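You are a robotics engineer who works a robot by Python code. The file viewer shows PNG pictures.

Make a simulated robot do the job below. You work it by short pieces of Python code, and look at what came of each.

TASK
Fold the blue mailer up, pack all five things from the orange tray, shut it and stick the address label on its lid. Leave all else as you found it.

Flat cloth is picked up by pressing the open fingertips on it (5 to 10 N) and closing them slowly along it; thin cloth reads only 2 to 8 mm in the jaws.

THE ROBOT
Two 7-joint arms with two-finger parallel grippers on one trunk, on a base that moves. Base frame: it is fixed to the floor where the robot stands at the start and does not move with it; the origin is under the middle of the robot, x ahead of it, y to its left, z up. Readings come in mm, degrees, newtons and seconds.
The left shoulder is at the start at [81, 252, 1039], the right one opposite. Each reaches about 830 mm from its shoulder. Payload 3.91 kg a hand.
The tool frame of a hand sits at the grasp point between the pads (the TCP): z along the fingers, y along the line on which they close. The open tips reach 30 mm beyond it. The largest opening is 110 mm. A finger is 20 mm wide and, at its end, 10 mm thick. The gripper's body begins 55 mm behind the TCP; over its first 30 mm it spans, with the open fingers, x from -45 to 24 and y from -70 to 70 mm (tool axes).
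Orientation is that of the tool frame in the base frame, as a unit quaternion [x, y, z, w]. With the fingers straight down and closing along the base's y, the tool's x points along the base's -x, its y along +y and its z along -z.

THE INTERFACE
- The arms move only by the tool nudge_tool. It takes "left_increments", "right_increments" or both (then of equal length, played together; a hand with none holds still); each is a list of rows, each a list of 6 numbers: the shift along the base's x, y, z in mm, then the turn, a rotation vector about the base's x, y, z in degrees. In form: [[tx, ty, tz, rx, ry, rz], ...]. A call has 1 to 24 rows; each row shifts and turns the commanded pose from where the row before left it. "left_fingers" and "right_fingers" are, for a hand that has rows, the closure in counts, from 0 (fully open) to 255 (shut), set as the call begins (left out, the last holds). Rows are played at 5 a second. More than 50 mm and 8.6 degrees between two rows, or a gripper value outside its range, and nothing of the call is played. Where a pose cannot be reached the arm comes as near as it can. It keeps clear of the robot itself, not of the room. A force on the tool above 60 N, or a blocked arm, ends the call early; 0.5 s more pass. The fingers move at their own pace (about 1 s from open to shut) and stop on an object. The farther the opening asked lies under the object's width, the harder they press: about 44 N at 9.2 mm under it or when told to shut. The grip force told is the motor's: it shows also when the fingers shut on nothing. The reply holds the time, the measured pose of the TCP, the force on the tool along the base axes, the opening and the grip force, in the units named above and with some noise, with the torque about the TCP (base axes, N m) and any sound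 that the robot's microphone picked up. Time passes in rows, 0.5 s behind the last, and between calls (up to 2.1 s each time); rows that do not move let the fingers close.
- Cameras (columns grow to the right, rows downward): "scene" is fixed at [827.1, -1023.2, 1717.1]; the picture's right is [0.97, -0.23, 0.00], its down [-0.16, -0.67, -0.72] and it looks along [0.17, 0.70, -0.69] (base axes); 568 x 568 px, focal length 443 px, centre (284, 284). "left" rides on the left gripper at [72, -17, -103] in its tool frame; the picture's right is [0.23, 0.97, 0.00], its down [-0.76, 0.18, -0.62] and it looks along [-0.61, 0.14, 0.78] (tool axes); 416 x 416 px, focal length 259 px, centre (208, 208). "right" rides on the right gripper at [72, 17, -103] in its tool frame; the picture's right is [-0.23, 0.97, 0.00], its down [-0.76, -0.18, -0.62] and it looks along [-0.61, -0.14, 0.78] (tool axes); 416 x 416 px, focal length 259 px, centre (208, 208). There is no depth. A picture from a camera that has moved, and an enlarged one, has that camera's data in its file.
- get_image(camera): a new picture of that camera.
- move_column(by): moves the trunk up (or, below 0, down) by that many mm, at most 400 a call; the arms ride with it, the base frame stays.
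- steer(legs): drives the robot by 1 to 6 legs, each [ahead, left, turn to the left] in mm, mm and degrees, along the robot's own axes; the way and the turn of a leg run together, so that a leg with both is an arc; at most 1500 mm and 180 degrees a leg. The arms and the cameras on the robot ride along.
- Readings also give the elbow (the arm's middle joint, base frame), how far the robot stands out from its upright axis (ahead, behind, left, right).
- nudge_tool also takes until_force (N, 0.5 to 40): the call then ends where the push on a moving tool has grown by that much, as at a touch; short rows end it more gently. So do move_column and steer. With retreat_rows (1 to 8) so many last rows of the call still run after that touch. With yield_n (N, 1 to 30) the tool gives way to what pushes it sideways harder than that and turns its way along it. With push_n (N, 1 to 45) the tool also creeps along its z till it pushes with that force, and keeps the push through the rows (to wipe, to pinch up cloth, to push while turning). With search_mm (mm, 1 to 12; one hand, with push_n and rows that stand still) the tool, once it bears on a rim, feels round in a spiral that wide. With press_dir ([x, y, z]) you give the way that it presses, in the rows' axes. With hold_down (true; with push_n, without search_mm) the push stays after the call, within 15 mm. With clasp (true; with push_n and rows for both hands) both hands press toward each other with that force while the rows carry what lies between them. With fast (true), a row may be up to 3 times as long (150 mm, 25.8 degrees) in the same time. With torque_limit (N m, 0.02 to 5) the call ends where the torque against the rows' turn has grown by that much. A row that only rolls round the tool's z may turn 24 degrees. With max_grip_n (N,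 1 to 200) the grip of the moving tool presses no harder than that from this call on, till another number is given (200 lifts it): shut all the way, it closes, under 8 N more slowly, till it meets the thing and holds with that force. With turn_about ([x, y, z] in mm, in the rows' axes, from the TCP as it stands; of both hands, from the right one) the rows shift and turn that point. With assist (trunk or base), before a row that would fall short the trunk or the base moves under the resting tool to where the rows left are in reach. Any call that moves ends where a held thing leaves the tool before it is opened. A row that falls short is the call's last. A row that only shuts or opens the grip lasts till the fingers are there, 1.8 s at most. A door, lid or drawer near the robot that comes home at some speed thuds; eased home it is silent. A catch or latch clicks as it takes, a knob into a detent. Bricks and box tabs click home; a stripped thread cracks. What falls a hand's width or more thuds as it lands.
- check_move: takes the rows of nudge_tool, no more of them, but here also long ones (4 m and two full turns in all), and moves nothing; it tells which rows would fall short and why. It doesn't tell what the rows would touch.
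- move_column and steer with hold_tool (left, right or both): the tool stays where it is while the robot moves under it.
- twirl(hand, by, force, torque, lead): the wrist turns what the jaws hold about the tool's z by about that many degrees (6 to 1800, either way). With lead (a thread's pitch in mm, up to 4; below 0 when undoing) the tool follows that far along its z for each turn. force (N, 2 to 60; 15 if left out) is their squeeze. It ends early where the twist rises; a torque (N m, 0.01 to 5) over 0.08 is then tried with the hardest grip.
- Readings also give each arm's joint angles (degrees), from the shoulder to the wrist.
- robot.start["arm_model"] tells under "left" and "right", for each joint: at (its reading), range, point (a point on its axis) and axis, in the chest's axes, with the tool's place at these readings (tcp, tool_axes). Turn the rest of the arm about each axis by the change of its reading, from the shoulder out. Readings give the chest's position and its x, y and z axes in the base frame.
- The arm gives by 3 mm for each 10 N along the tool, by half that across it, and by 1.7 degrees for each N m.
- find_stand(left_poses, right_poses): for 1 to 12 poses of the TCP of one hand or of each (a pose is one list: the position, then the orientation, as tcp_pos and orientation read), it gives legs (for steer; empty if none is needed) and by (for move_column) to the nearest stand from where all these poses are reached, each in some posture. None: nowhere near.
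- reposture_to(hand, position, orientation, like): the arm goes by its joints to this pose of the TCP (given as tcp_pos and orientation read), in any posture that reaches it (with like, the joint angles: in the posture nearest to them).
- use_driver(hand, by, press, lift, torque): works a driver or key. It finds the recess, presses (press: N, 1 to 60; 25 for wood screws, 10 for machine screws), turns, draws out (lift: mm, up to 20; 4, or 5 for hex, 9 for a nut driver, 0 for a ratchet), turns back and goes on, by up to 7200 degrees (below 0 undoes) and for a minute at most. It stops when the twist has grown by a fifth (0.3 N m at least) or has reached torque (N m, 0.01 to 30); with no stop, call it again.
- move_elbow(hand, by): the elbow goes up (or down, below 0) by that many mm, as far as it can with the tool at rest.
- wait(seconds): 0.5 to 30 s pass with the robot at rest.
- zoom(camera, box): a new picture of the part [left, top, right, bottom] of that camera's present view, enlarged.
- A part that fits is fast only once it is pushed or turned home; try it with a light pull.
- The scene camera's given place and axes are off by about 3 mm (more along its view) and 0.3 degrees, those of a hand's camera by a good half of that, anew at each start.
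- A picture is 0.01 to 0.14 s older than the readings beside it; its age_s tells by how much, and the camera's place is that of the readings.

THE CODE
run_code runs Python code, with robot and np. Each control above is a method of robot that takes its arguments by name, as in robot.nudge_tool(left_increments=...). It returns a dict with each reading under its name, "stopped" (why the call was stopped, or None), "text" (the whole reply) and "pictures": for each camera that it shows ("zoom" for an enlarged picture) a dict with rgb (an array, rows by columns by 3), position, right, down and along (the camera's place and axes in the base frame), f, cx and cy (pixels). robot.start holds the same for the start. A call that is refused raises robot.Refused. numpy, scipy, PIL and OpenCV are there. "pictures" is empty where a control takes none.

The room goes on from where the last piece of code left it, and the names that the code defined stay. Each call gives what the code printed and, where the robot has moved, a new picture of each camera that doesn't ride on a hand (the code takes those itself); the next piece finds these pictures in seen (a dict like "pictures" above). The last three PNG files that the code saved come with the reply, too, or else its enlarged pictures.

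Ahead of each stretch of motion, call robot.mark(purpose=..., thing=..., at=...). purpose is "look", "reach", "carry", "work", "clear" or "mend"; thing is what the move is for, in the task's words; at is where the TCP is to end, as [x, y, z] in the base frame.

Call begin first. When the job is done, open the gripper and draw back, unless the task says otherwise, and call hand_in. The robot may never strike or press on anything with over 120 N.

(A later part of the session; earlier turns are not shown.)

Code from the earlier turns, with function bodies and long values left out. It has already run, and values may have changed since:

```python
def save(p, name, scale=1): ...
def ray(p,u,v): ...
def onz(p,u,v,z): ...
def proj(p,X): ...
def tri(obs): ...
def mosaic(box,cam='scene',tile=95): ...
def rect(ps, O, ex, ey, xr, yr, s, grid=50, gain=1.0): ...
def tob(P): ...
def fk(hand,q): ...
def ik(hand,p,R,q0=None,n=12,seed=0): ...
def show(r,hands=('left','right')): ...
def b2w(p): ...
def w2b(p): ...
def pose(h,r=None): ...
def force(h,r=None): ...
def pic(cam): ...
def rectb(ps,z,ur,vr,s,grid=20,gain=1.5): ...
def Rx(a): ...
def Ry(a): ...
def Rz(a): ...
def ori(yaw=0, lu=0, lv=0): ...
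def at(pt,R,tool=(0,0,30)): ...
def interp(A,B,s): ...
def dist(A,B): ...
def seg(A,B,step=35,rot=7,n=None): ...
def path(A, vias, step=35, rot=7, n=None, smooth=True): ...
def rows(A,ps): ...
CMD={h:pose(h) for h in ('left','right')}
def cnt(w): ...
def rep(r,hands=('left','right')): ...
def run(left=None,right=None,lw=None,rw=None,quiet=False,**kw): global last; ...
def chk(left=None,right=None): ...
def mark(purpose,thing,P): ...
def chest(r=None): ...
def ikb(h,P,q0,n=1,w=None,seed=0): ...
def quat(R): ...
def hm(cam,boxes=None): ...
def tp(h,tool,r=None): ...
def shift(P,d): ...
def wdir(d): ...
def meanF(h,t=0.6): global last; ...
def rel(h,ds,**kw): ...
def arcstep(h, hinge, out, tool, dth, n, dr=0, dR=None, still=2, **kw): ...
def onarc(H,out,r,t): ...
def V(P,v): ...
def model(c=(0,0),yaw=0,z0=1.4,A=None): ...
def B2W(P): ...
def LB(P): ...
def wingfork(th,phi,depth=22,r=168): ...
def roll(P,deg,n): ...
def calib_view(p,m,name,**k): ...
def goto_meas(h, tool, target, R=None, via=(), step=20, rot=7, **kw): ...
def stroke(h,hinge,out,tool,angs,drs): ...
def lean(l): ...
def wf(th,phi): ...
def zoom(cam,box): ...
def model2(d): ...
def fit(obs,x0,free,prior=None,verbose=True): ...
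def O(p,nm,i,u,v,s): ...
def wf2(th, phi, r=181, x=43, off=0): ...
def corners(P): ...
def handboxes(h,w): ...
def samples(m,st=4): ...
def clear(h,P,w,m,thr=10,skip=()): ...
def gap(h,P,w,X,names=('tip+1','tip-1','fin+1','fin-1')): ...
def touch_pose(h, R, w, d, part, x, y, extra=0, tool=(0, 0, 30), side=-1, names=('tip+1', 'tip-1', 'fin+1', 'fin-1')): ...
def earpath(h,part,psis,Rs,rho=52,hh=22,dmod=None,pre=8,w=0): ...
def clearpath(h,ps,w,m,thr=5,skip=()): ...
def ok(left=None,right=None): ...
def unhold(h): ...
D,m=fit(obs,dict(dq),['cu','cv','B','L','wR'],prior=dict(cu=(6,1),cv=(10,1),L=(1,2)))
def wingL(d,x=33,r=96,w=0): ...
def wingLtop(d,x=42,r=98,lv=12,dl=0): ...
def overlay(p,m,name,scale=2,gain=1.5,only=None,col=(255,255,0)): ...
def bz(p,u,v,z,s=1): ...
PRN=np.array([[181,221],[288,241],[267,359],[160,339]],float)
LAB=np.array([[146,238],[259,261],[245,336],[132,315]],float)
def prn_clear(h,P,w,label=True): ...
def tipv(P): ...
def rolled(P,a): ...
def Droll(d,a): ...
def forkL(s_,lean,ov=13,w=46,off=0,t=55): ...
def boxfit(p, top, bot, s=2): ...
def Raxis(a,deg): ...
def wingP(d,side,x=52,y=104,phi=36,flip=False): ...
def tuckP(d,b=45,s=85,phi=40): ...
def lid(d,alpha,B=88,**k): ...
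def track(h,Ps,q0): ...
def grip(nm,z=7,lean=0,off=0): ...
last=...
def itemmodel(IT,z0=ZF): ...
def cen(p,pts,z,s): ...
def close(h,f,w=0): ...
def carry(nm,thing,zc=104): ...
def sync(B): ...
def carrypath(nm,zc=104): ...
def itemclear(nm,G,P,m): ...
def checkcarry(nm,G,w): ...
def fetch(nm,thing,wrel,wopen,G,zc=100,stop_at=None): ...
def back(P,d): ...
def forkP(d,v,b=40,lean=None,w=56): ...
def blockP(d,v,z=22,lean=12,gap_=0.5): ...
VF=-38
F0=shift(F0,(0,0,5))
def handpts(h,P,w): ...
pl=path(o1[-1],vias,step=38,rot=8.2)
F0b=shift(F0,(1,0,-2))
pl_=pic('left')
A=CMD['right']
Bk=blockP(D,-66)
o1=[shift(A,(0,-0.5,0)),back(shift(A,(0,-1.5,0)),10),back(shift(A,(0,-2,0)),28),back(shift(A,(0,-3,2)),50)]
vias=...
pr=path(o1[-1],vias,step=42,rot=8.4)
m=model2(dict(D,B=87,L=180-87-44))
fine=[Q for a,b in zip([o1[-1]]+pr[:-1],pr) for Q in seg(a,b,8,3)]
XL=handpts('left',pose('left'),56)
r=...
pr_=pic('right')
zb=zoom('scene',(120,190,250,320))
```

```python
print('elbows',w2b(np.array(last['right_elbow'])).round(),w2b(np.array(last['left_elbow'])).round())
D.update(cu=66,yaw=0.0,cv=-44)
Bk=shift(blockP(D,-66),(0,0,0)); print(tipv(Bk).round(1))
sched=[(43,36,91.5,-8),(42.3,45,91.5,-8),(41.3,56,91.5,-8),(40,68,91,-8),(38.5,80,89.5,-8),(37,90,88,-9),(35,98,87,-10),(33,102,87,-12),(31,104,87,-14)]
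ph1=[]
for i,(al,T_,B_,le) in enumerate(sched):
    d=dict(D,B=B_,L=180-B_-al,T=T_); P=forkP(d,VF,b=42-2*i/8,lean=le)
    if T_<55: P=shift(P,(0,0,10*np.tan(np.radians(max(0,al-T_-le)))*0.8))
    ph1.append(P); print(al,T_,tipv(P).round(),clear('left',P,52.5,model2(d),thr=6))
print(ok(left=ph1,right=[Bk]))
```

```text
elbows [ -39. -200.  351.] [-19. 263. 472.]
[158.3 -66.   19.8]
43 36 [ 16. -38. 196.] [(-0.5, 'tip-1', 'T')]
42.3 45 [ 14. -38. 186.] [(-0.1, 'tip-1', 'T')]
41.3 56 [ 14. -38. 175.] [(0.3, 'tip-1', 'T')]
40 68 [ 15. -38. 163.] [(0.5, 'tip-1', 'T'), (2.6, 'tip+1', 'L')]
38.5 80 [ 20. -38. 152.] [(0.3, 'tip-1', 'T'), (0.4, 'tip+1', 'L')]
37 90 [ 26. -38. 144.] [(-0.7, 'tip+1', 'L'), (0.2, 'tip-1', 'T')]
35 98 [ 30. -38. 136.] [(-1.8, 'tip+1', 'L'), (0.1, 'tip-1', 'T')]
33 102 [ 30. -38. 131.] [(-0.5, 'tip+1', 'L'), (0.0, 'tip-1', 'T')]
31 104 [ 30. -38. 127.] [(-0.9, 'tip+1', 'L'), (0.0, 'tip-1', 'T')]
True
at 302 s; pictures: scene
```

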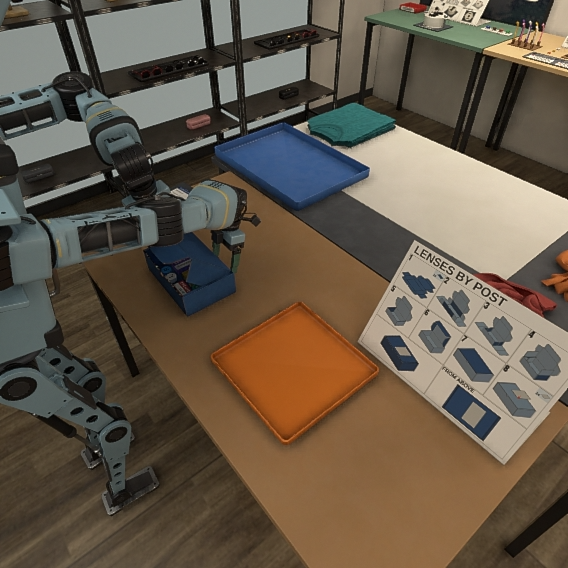

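```python
OFF=np.array([-2,0,1.5])
pl=[CMD['left']]+[shift(P,OFF) for P in ph1[1:]]
pr=[interp(CMD['right'],Bk,0.6),Bk]
mark('work','tuck flap of the lid',pl[-1])
r=run(left=pl,right=pr,until_force=14)
d=dict(D,B=87,L=180-87-31,T=104,wL=88,wR=88)
pl_=pic('left'); overlay(pl_,model2(d),'l.png',2,1.8,only=('L','T','F'))
zb=zoom('scene',(130,220,240,330)); overlay(zb,model2(d),'s.png',1.8,2.0,only=('L','T','w','F','sR'))
pr_=pic('right'); overlay(pr_,model2(d),'r.png',2,1.8,only=('L','B','floor'))
```

```text
t=306.0 stopped=None
  left tip [ 29.2 -38.3 130.3] err [ 1.  -0.3  2.1] 0.5 F [-4.6 -1.1  4. ] M [-0.03  0.21 -0.01] w 56.6 g 1.2 q [97, 6, -107, 102, 69, -76, 11]
  right tip [158.2 -66.3  19.4] err [-0.2 -0.4 -0.4] 0.2 F [ 2.9 -0.3  0.1] M [-0.   -0.08 -0.03] w 90.4 g 0.1 q [83, 0, -108, 37, 102, -76, -143]
  > left joints allow a turn about the tool's z of: [130.0, -190.0]
  > right joints allow a turn about the tool's z of: [320.0, -20.0]
  > stops so far: 1, the hardest at 63 N
at 306 s; pictures: scene, l.png, s.png, r.png
```

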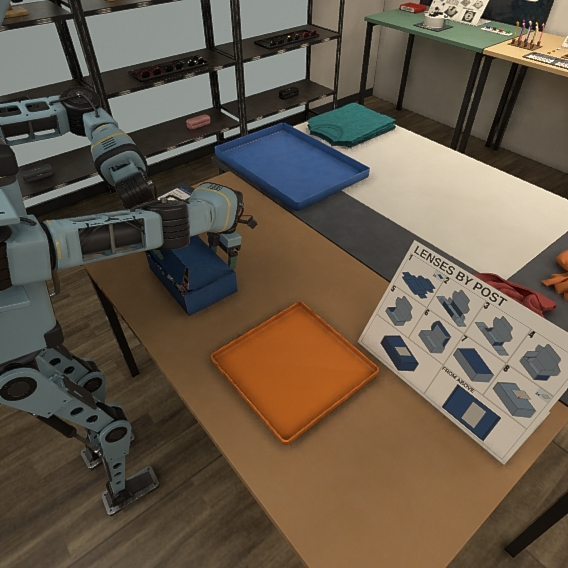

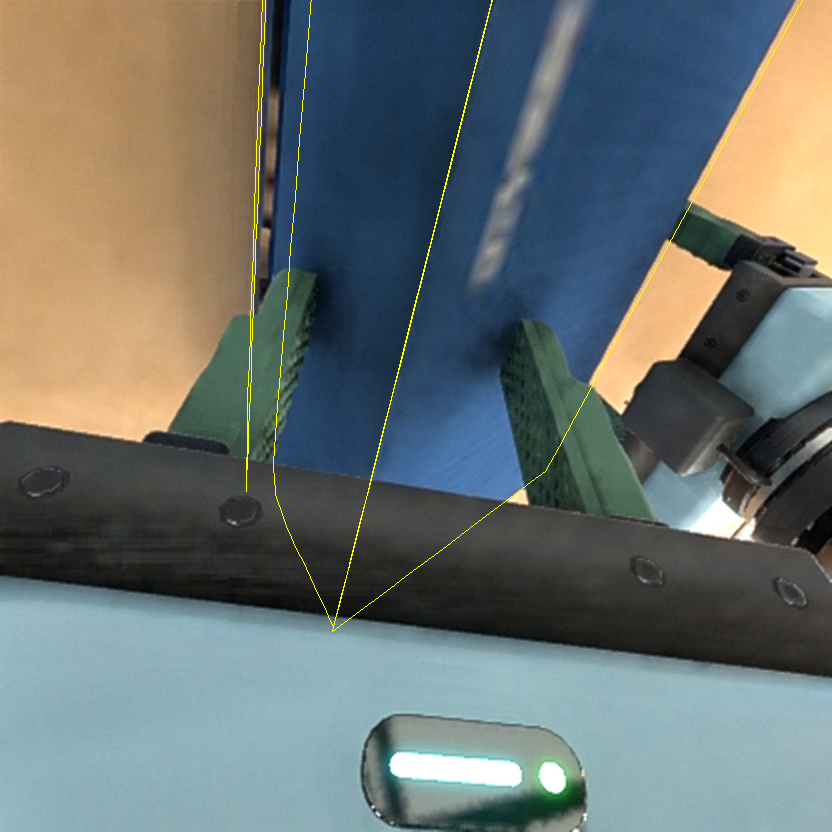

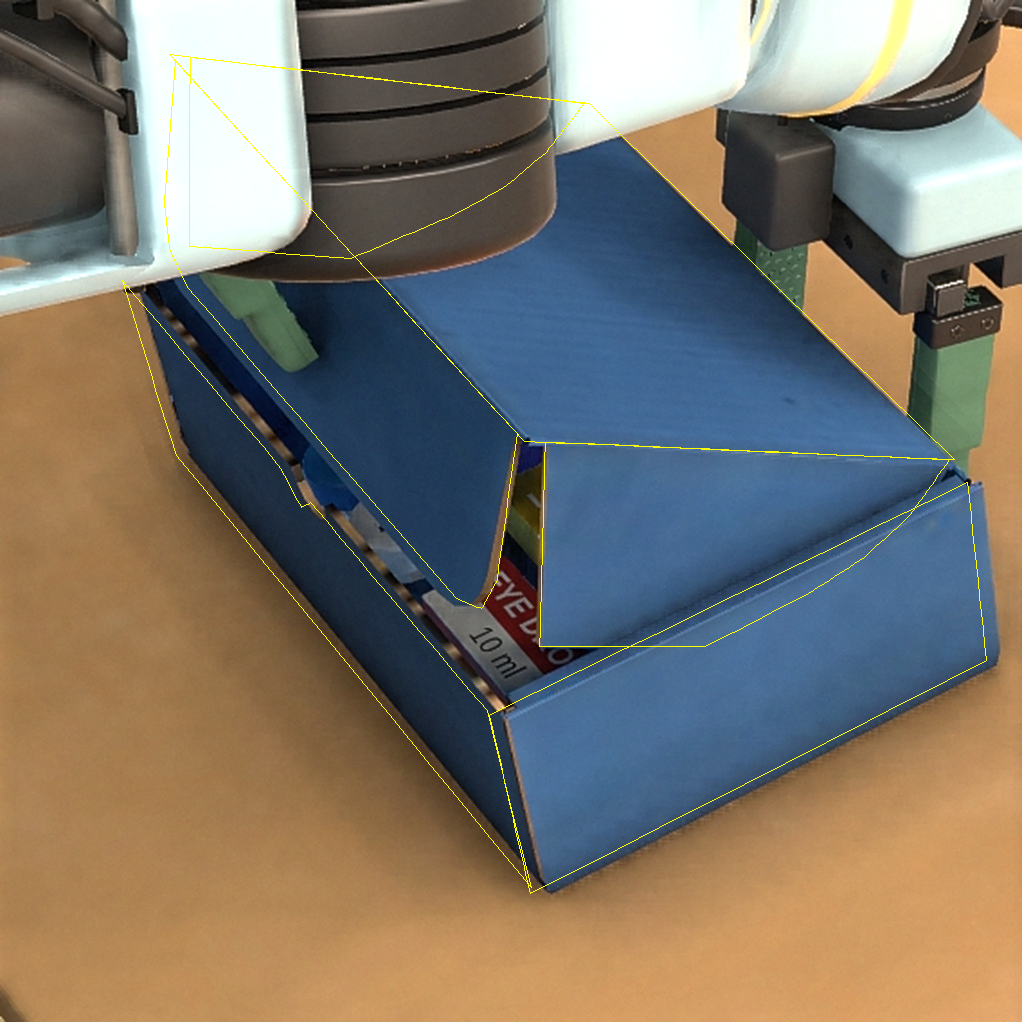

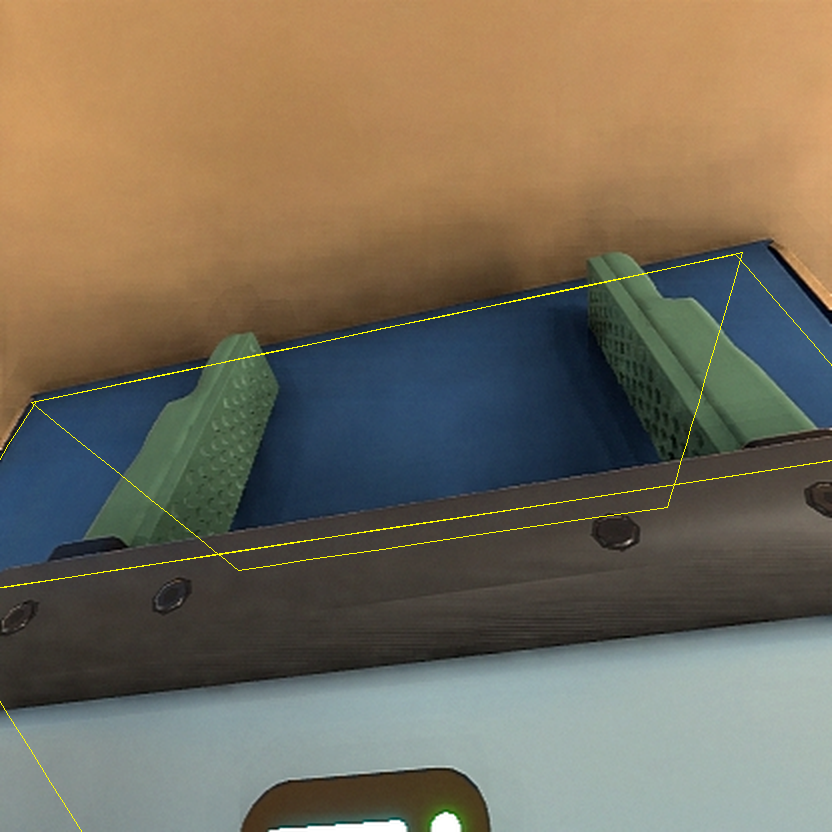

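```python
obs=[O(zb,'sR',0,549,890,1.8),O(zb,'sR',1,507,714,1.8),O(zb,'sR',2,982,485,1.8),O(zb,'sR',3,998,662,1.8),O(zb,'L',1,526,439,1.8),O(zb,'L',0,952,463,1.8),O(zb,'T',3,456,598,1.8),O(zb,'T',2,484,606,1.8),O(zb,'F',5,503,711,1.8),O(pr_,'floor',2,771,243,2),O(pr_,'floor',1,31,398,2)]
dF,m=fit(obs,dict(d,cu=70,B=91,L=58),['cu','cv','yaw','B','L','T','F'],prior={'B':(91,2),'F':(89,2)})
print('alpha',180-dF['B']-dF['L'],'tip',m['T'][0][[3,4]].round(1),'F',m['F'][0][[1,5]].round(1))
overlay(pl_,m,'l.png',2,2.2,only=('L','T','F'))
z2=zoom('left',(100,0,200,100)); overlay(z2,{},'b.png',2,3)
for zz in (77.4,): print('wall',bz(pl_,275,100,zz,2).round(1),bz(pl_,266,250,zz,2).round(1))
for zz in (88,91,94): print('tip',bz(pl_,286,100,zz,2).round(1))
```

```text
{'cu': 152.1, 'cv': -45.4, 'yaw': -28.9, 'B': 99.0, 'L': 69.5, 'T': 89.0, 'F': 82.3} res [ 27.9  27.3  14.2  14.7   8.5  11.6   4.1   2.9  26.9 173.2 189.9]
alpha 11.494563911420371 tip [[ 21.2 -74.7  39.2]
 [107.2  81.1  39.2]] F [[ 132.6  104.8   76.7]
 [  14.7 -108.8   76.7]]
wall [-11.3   2.5  77.4] [-11.6 -43.   77.4]
tip [-9.   4.9 88. ]
tip [-9.2  5.4 91. ]
tip [-9.4  5.9 94. ]
at 306 s; pictures: l.png, b.png
```

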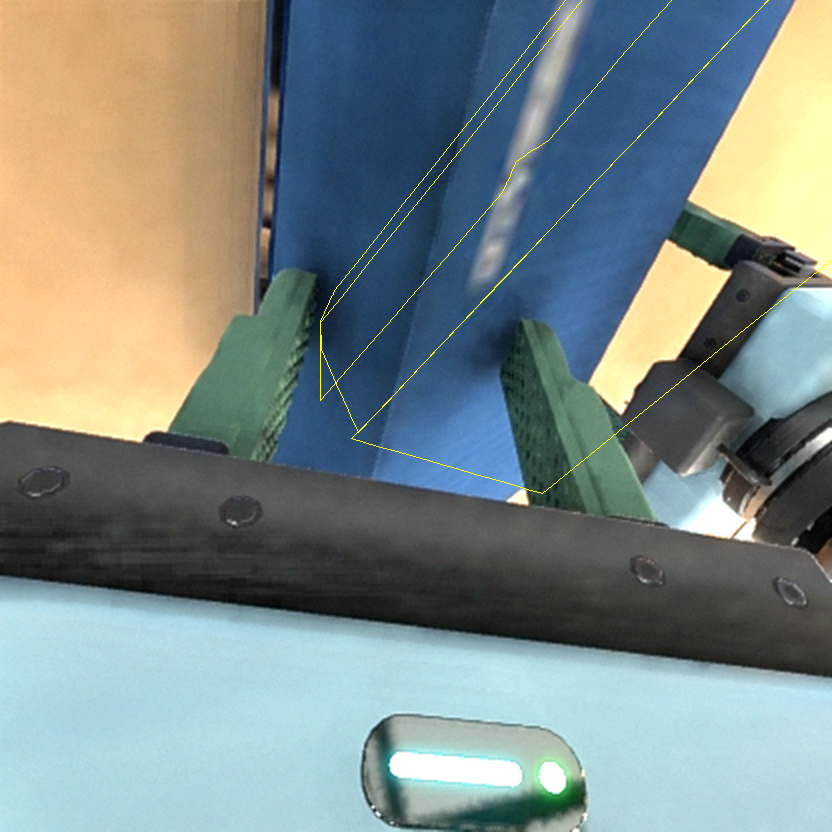

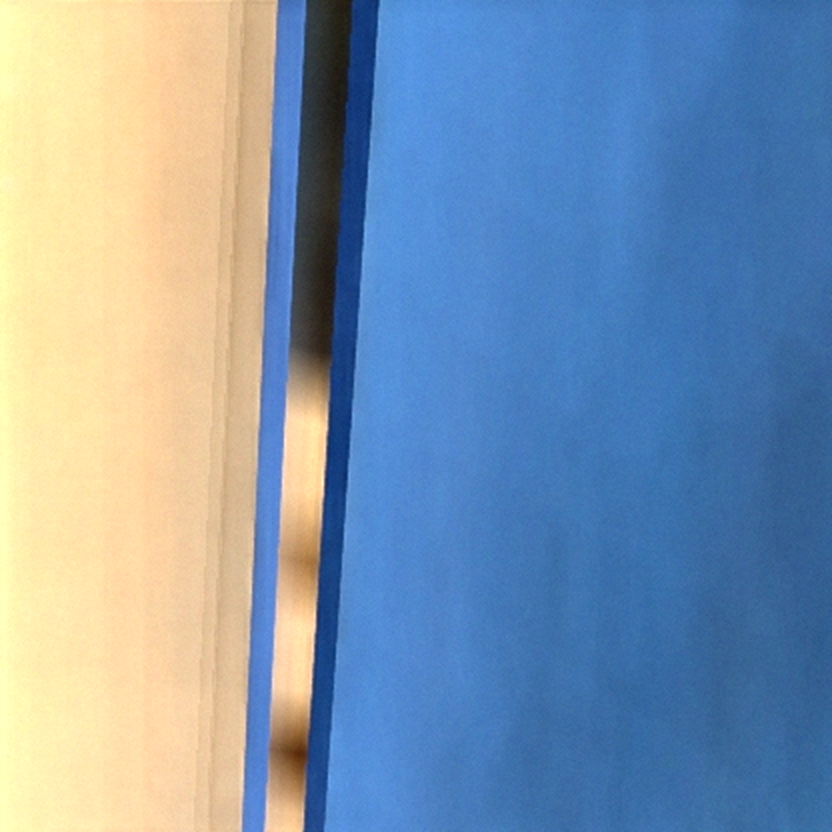

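```python
HG=np.array([148.5,0,77.4])
def about(P,deg,c=HG): R=Ry(-deg); return (c+R@(P[0]-c),R@P[1])
A=shift(CMD['left'],(4.5,0,-1))
print(tipv(CMD['left']).round(1),tipv(about(A,11)).round(1))
r=run(left=[interp(CMD['left'],about(A,1.5),0.5),about(A,1.5)],until_force=10); rep(r,('right',))
pl_=pic('left'); overlay(pl_,{},'l.png',2,2.0)
z2=zoom('left',(100,0,200,100)); overlay(z2,{},'b.png',2,3)
```

```text
[ 27.9 -38.  128.1] [ 25. -38. 104.]
t=306.8 stopped=None
  left tip [ 30.1 -38.7 124.6] err [-1.1 -0.8  0.6] 0.3 F [-3.9  0.   4. ] M [-0.02  0.21 -0.01] w 56.6 g 1.3 q [97, 6, -108, 102, 68, -76, 12]
  > left joints allow a turn about the tool's z of: [130.0, -200.0]
  > stops so far: 1, the hardest at 63 N
t=306.8 stopped=None
  right tip [158.2 -66.2  19.5] err [-0.2 -0.3 -0.3] 0.3 F [ 2.5  0.9 -0.6] M [ 0.02 -0.06 -0.01] w 90.4 g 0.0 q [83, 0, -108, 37, 102, -76, -143]
  > left joints allow a turn about the tool's z of: [130.0, -200.0]
  > stops so far: 1, the hardest at 63 N
at 307 s; pictures: scene, l.png, b.png
```

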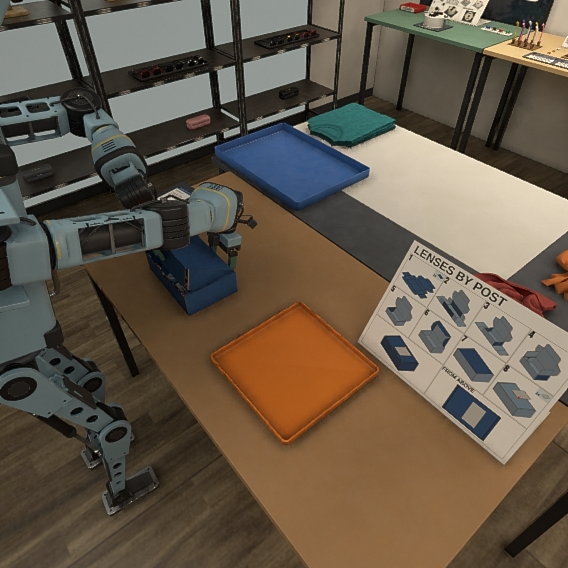

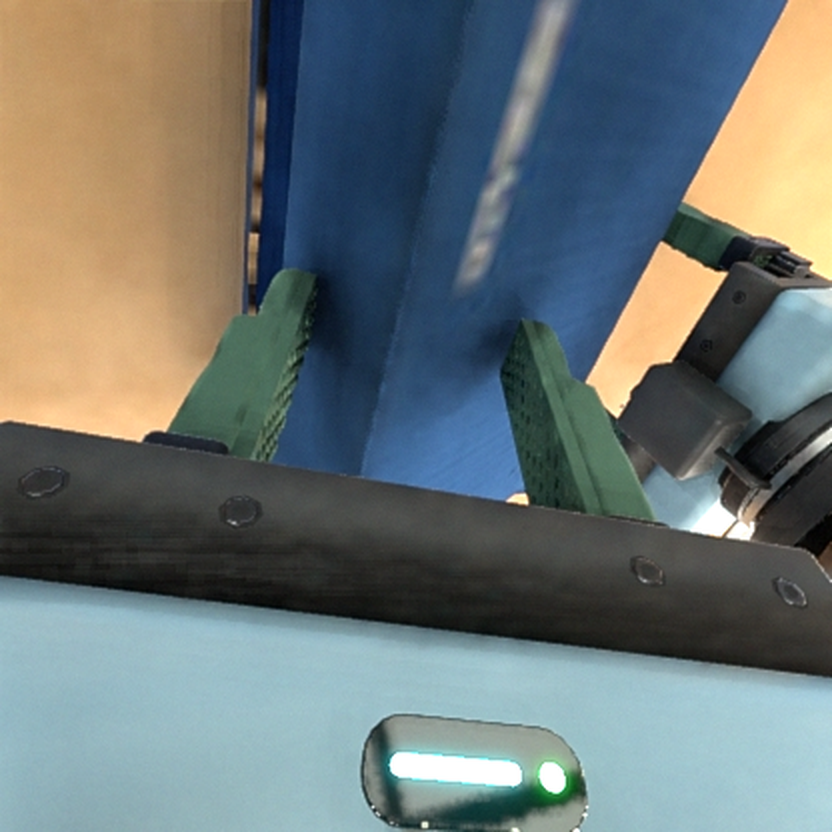

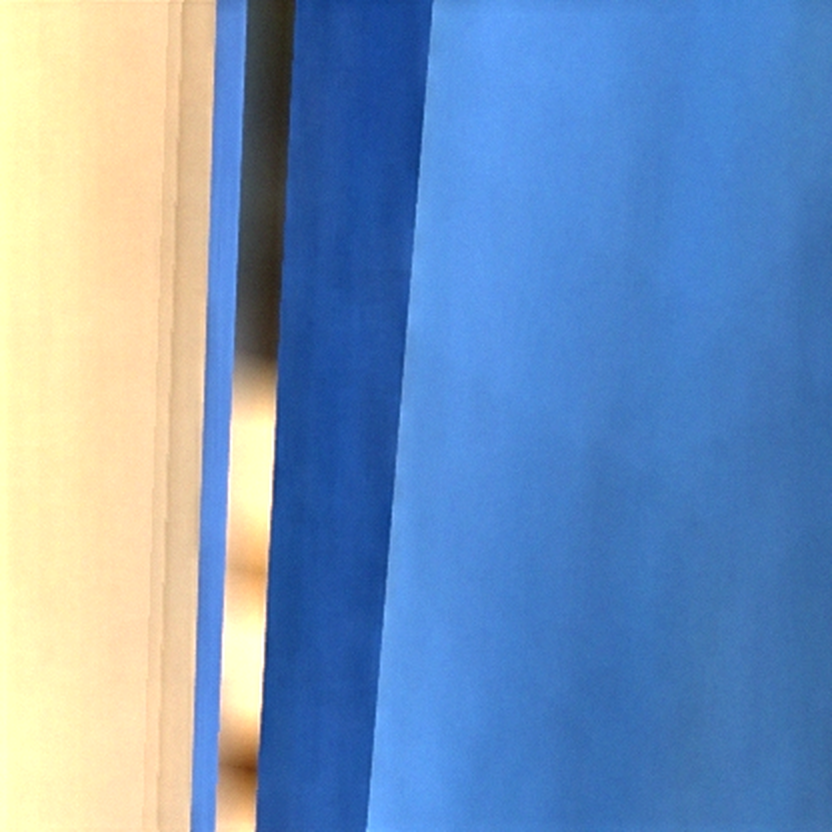

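```python
r=run(left=[about(A,a) for a in (3.5,5.5,7.5,9,10.5)],until_force=10); rep(r,('right',))
pl_=pic('left'); overlay(pl_,{},'l.png',2,2.0)
d=dict(D,cu=70,cv=-45,B=91,L=180-91-21,T=106,wL=88,wR=88)
zb=zoom('scene',(130,220,240,330)); overlay(zb,model2(d),'s.png',1.8,2.0,only=('L','T','w','F','sR'))
```

```text
t=308.2 stopped=None
  left tip [ 25.3 -36.7 105.8] err [-0.3  1.2  0.5] 0.7 F [-3.7 -0.1  2.7] M [-0.    0.04  0.  ] w 56.6 g 2.6 q [96, 3, -114, 106, 55, -77, 24]
  > left joints allow a turn about the tool's z of: [170.0, -210.0]
  > stops so far: 1, the hardest at 63 N
t=308.2 stopped=None
  right tip [158.3 -66.1  19.4] err [-0.1 -0.2 -0.4] 0.3 F [2.4 0.5 0.4] M [-0.02 -0.06 -0.09] w 90.4 g 0.0 q [83, 0, -108, 37, 102, -76, -143]
  > left joints allow a turn about the tool's z of: [170.0, -210.0]
  > stops so far: 1, the hardest at 63 N
at 308 s; pictures: scene, l.png, s.png
```

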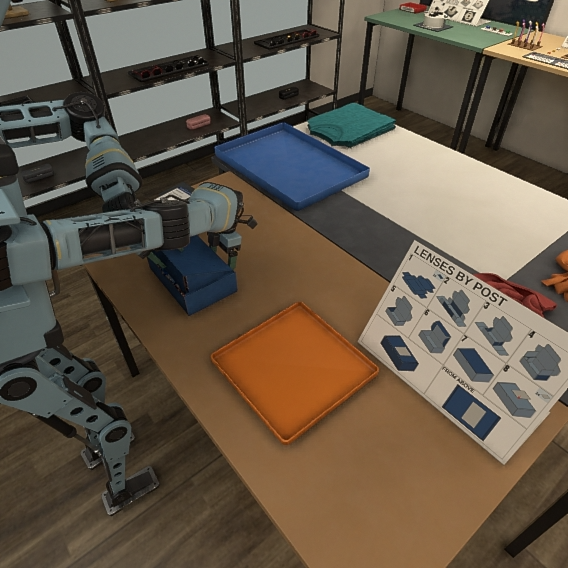

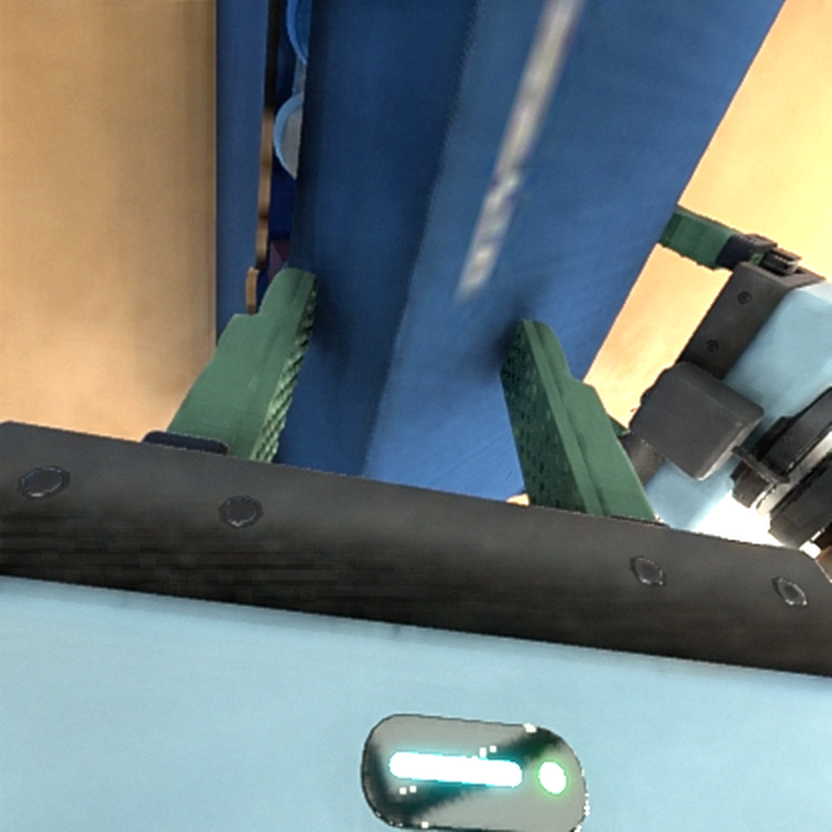

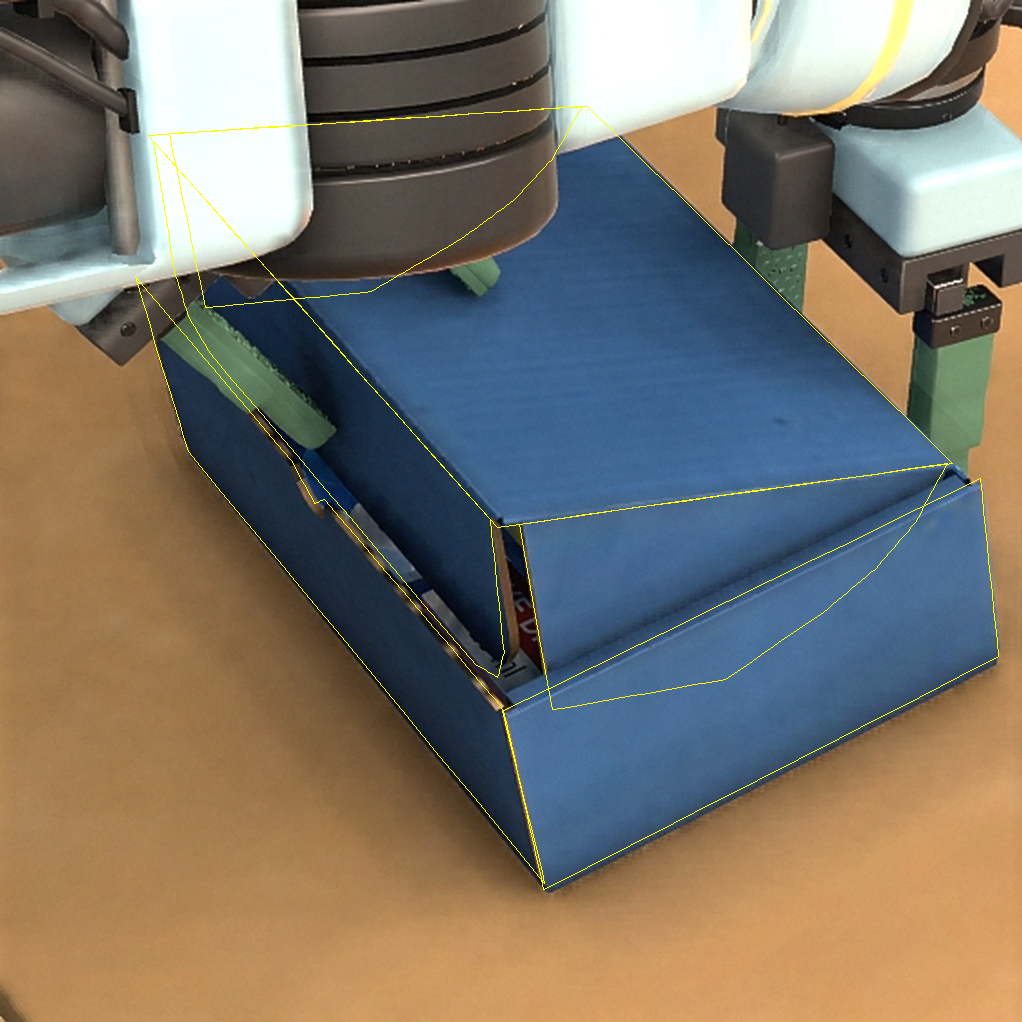

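```python
A=CMD['left']
pl=[shift(A,(u,0,z)) for u,z in [(-5,-1.5),(-10,-3),(-15,-5),(-20,-7.5),(-25,-11),(-27.5,-16),(-28,-22),(-28,-28),(-28,-33),(-28,-38),(-28,-42)]]
mark('work','lid of the mailer',pl[-1])
r=run(left=pl,until_force=14); rep(r,('right',))
P=pose('left'); sg=np.sign(P[1][0,1]); print('rear corner',(P[0]+P[1]@np.array([0,sg*28.3,30])).round(1))
pl_=pic('left'); overlay(pl_,{},'l.png',2,2.0)
d=dict(D,cu=70,cv=-45,B=91,L=89,T=90,wL=88,wR=88)
zb=zoom('scene',(130,220,240,330)); overlay(zb,{},'s.png',1.8,2.0)
```

```text
t=309.6 stopped=stopped in row 4 (left hand): the held thing left the tool; the commanded pose is now the measured one
  left tip [ 14.7 -35.9 100.7] err [16.8  2.1 37.3] 1.2 F [-0.5  0.  -0.1] M [-0.    0.02 -0.02] w 56.3 g 0.1 q [95, 3, -114, 108, 53, -78, 26]
  > left joints allow a turn about the tool's z of: [160.0, -210.0]
  > stops so far: 1, the hardest at 63 N
  > stopped in row 4 (left hand): the held thing left the tool; the commanded pose is now the measured one
t=309.6 stopped=stopped in row 4 (left hand): the held thing left the tool; the commanded pose is now the measured one
  right tip [157.8 -66.8  19.9] err [-0.6 -0.9  0. ] 0.2 F [-0.4 -0.4 -0.5] M [ 0.02 -0.02  0.  ] w 90.4 g 0.0 q [83, 0, -108, 37, 102, -76, -143]
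  > left joints allow a turn about the tool's z of: [160.0, -210.0]
  > stops so far: 1, the hardest at 63 N
  > stopped in row 4 (left hand): the held thing left the tool; the commanded pose is now the measured one
rear corner [ 40.2 -35.8 112.9]
at 310 s; pictures: scene, l.png, s.png
```

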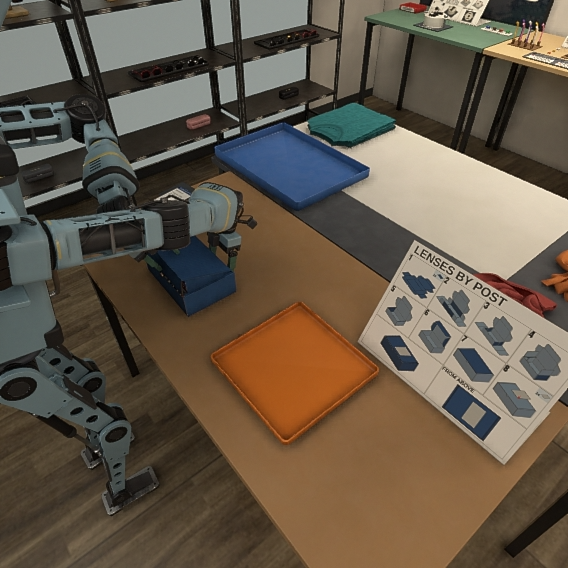

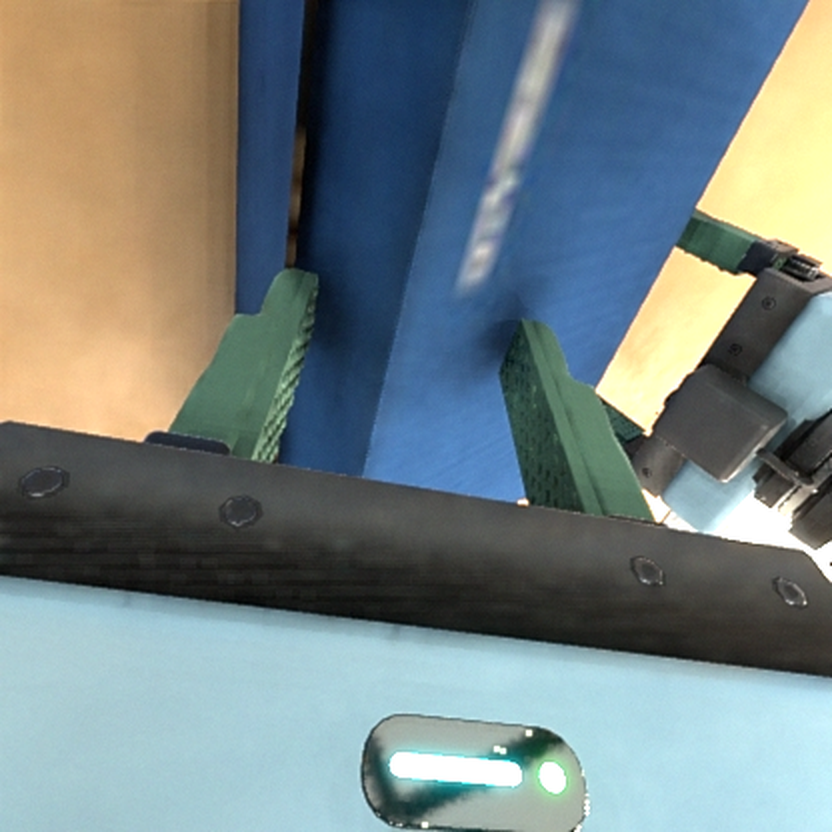

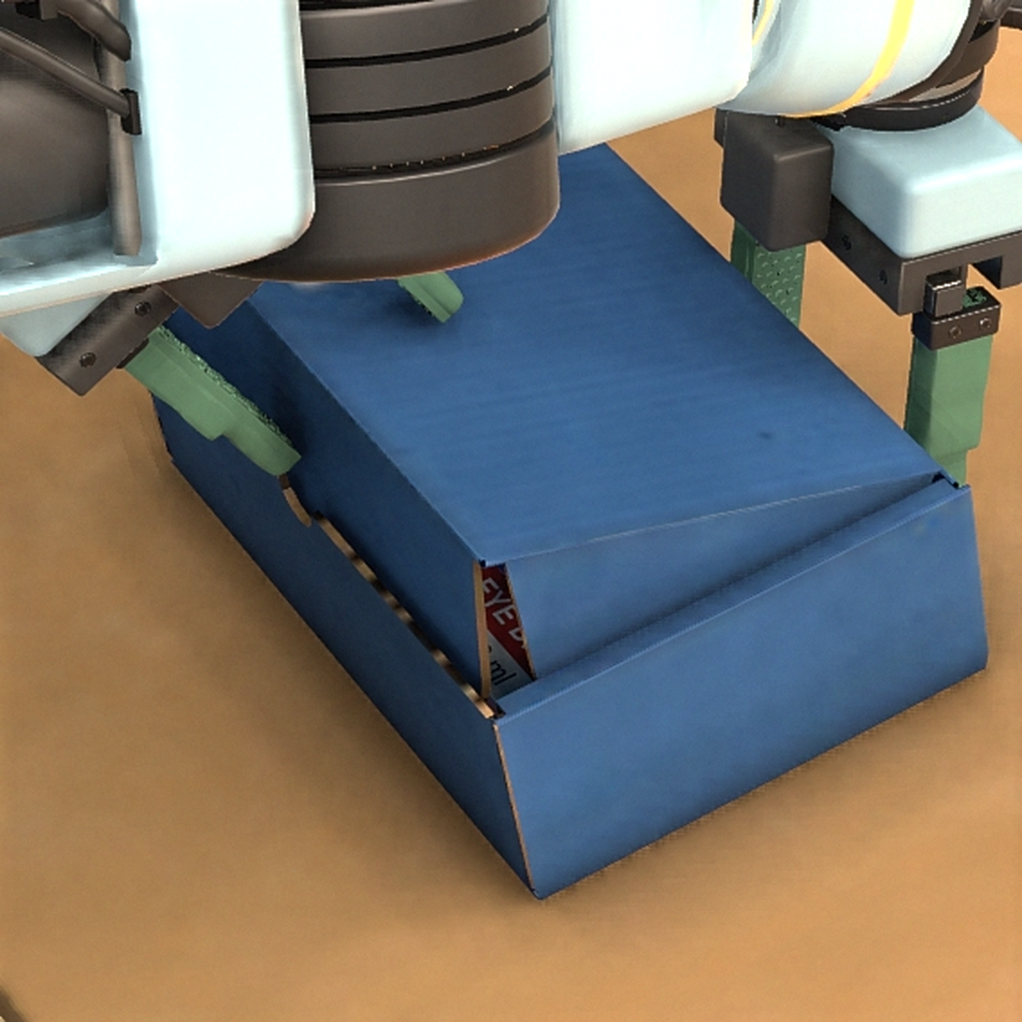

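```python
A=CMD['left']
pl=[shift(A,(u,0,z)) for u,z in [(-6,-1),(-12,-3),(-16,-7),(-18,-12),(-18,-18),(-18,-24),(-18,-29),(-18,-33),(-18,-37)]]
r=run(left=pl,until_force=14); rep(r,('right',))
P=pose('left'); print('rear corner',(P[0]+P[1]@np.array([0,sg*28.3,30])).round(1))
pl_=pic('left'); overlay(pl_,{},'l.png',2,2.0)
zb=zoom('scene',(130,220,240,330)); overlay(zb,{},'s.png',1.8,2.0)
```

```text
t=311.9 stopped=None
  left tip [ -5.5 -37.8  65.2] err [-2.3 -1.9  1.5] 0.2 F [-0.6 -0.7  2. ] M [ 0.05 -0.07 -0.03] w 56.4 g 0.4 q [91, 1, -117, 107, 48, -78, 29]
  > left joints allow a turn about the tool's z of: [120.0, -210.0]
  > stops so far: 1, the hardest at 63 N
t=311.9 stopped=None
  right tip [157.8 -67.1  19.7] err [-0.6 -1.2 -0.2] 0.2 F [ 0.5 -0.1  0.2] M [-0.01  0.   -0.02] w 90.4 g 0.1 q [83, 0, -108, 37, 102, -76, -143]
  > left joints allow a turn about the tool's z of: [120.0, -210.0]
  > stops so far: 1, the hardest at 63 N
rear corner [ 19.9 -37.8  77.5]
at 312 s; pictures: scene, l.png, s.png
```

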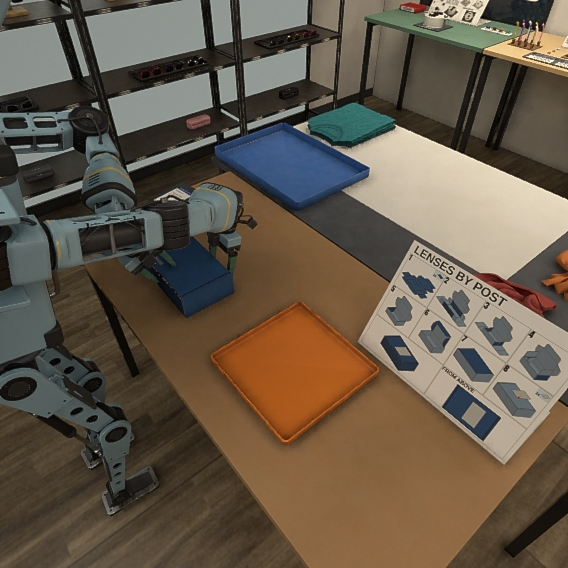

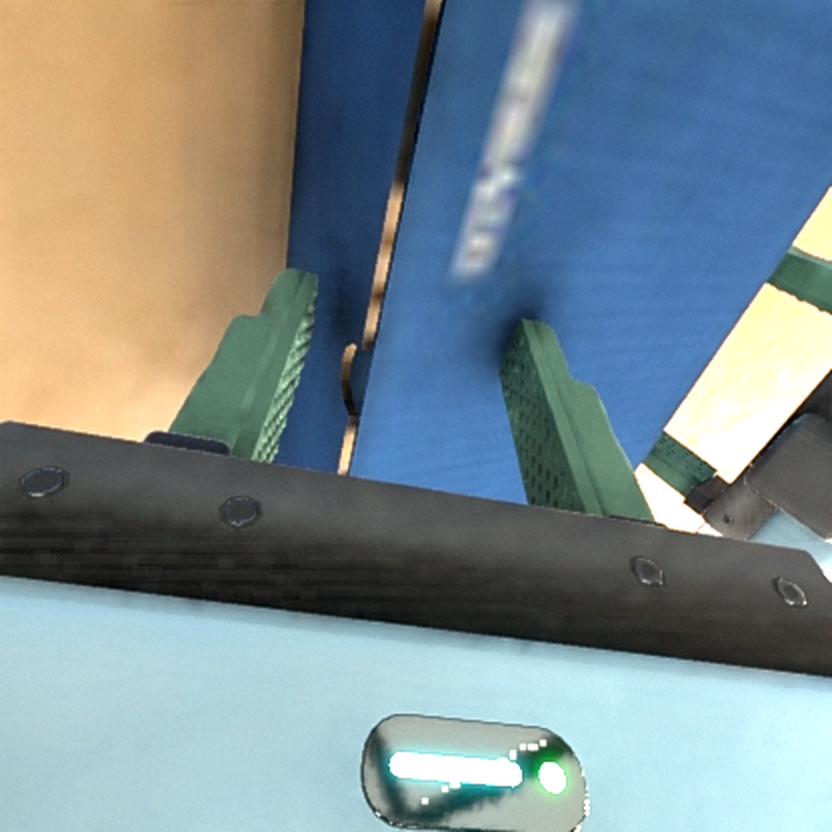

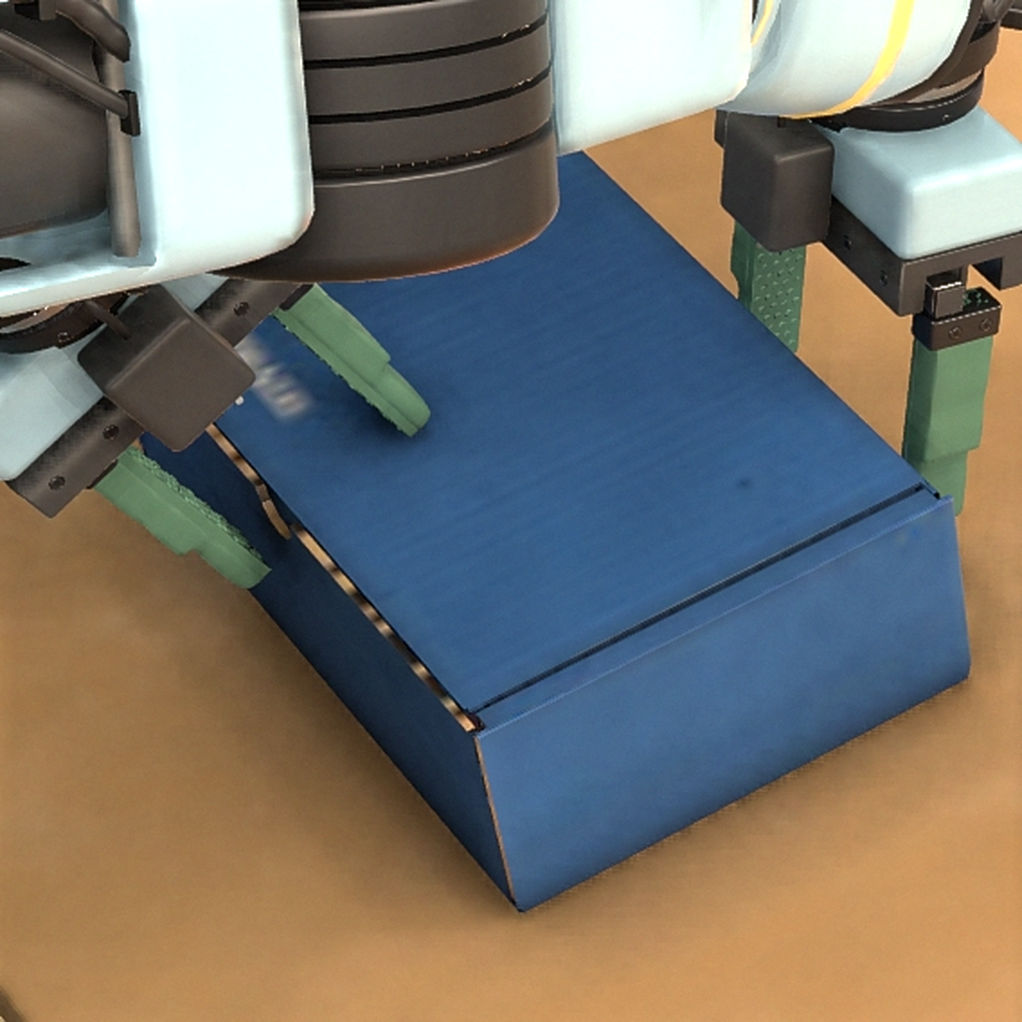

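```python
for h in ('left','right'):
    print(h, pose(h), force(h))
p=pic('scene'); save(p,'s0.png') if False else None
```

```text
left (array([-18.61836532, -37.84968518,  92.2       ]), array([[-1.49239413e-03,  8.99982254e-01,  4.35923980e-01],
       [ 9.99998832e-01,  1.19920678e-03,  9.47705534e-04],
       [ 3.30155173e-04,  4.35924885e-01, -8.99982992e-01]])) [-0.64378391 -0.69680864  2.        ]
right (array([163.98441451, -67.1930796 ,  49.        ]), array([[ 0.97832573, -0.00307483, -0.20704906],
       [-0.00268422, -0.99999405,  0.00216743],
       [-0.20705449, -0.00156469, -0.97832816]])) [ 0.49685307 -0.11461685  0.2       ]
at 312 s; pictures: none, as the robot has not moved
```

```python
ps=pic('scene'); save(ps,'s0.png',2)
pl=pic('left'); save(pl,'l0.png',2)
pr=pic('right'); save(pr,'r0.png',2)
print(PRN,LAB)
print(last['left'].keys() if 'left' in last else last.keys())
```

```text
[[181. 221.]
 [288. 241.]
 [267. 359.]
 [160. 339.]] [[146. 238.]
 [259. 261.]
 [245. 336.]
 [132. 315.]]
dict_keys(['stopped', 'text', 'clock', 'left_tcp_pos', 'left_orientation', 'left_contact_force', 'left_moment', 'left_width', 'left_grasp_force', 'left_joint angles', 'left_elbow', 'right_tcp_pos', 'right_orientation', 'right_contact_force', 'right_moment', 'right_width', 'right_grasp_force', 'right_joint angles', 'right_elbow', "left joints allow a turn about the tool's z of", 'trunk travel left (down, up)', 'robot x, y, heading', 'stands out', 'chest position', 'chest axes', 'stops so far', 'pictures'])
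at 312 s; pictures: s0.png, l0.png, r0.png
```

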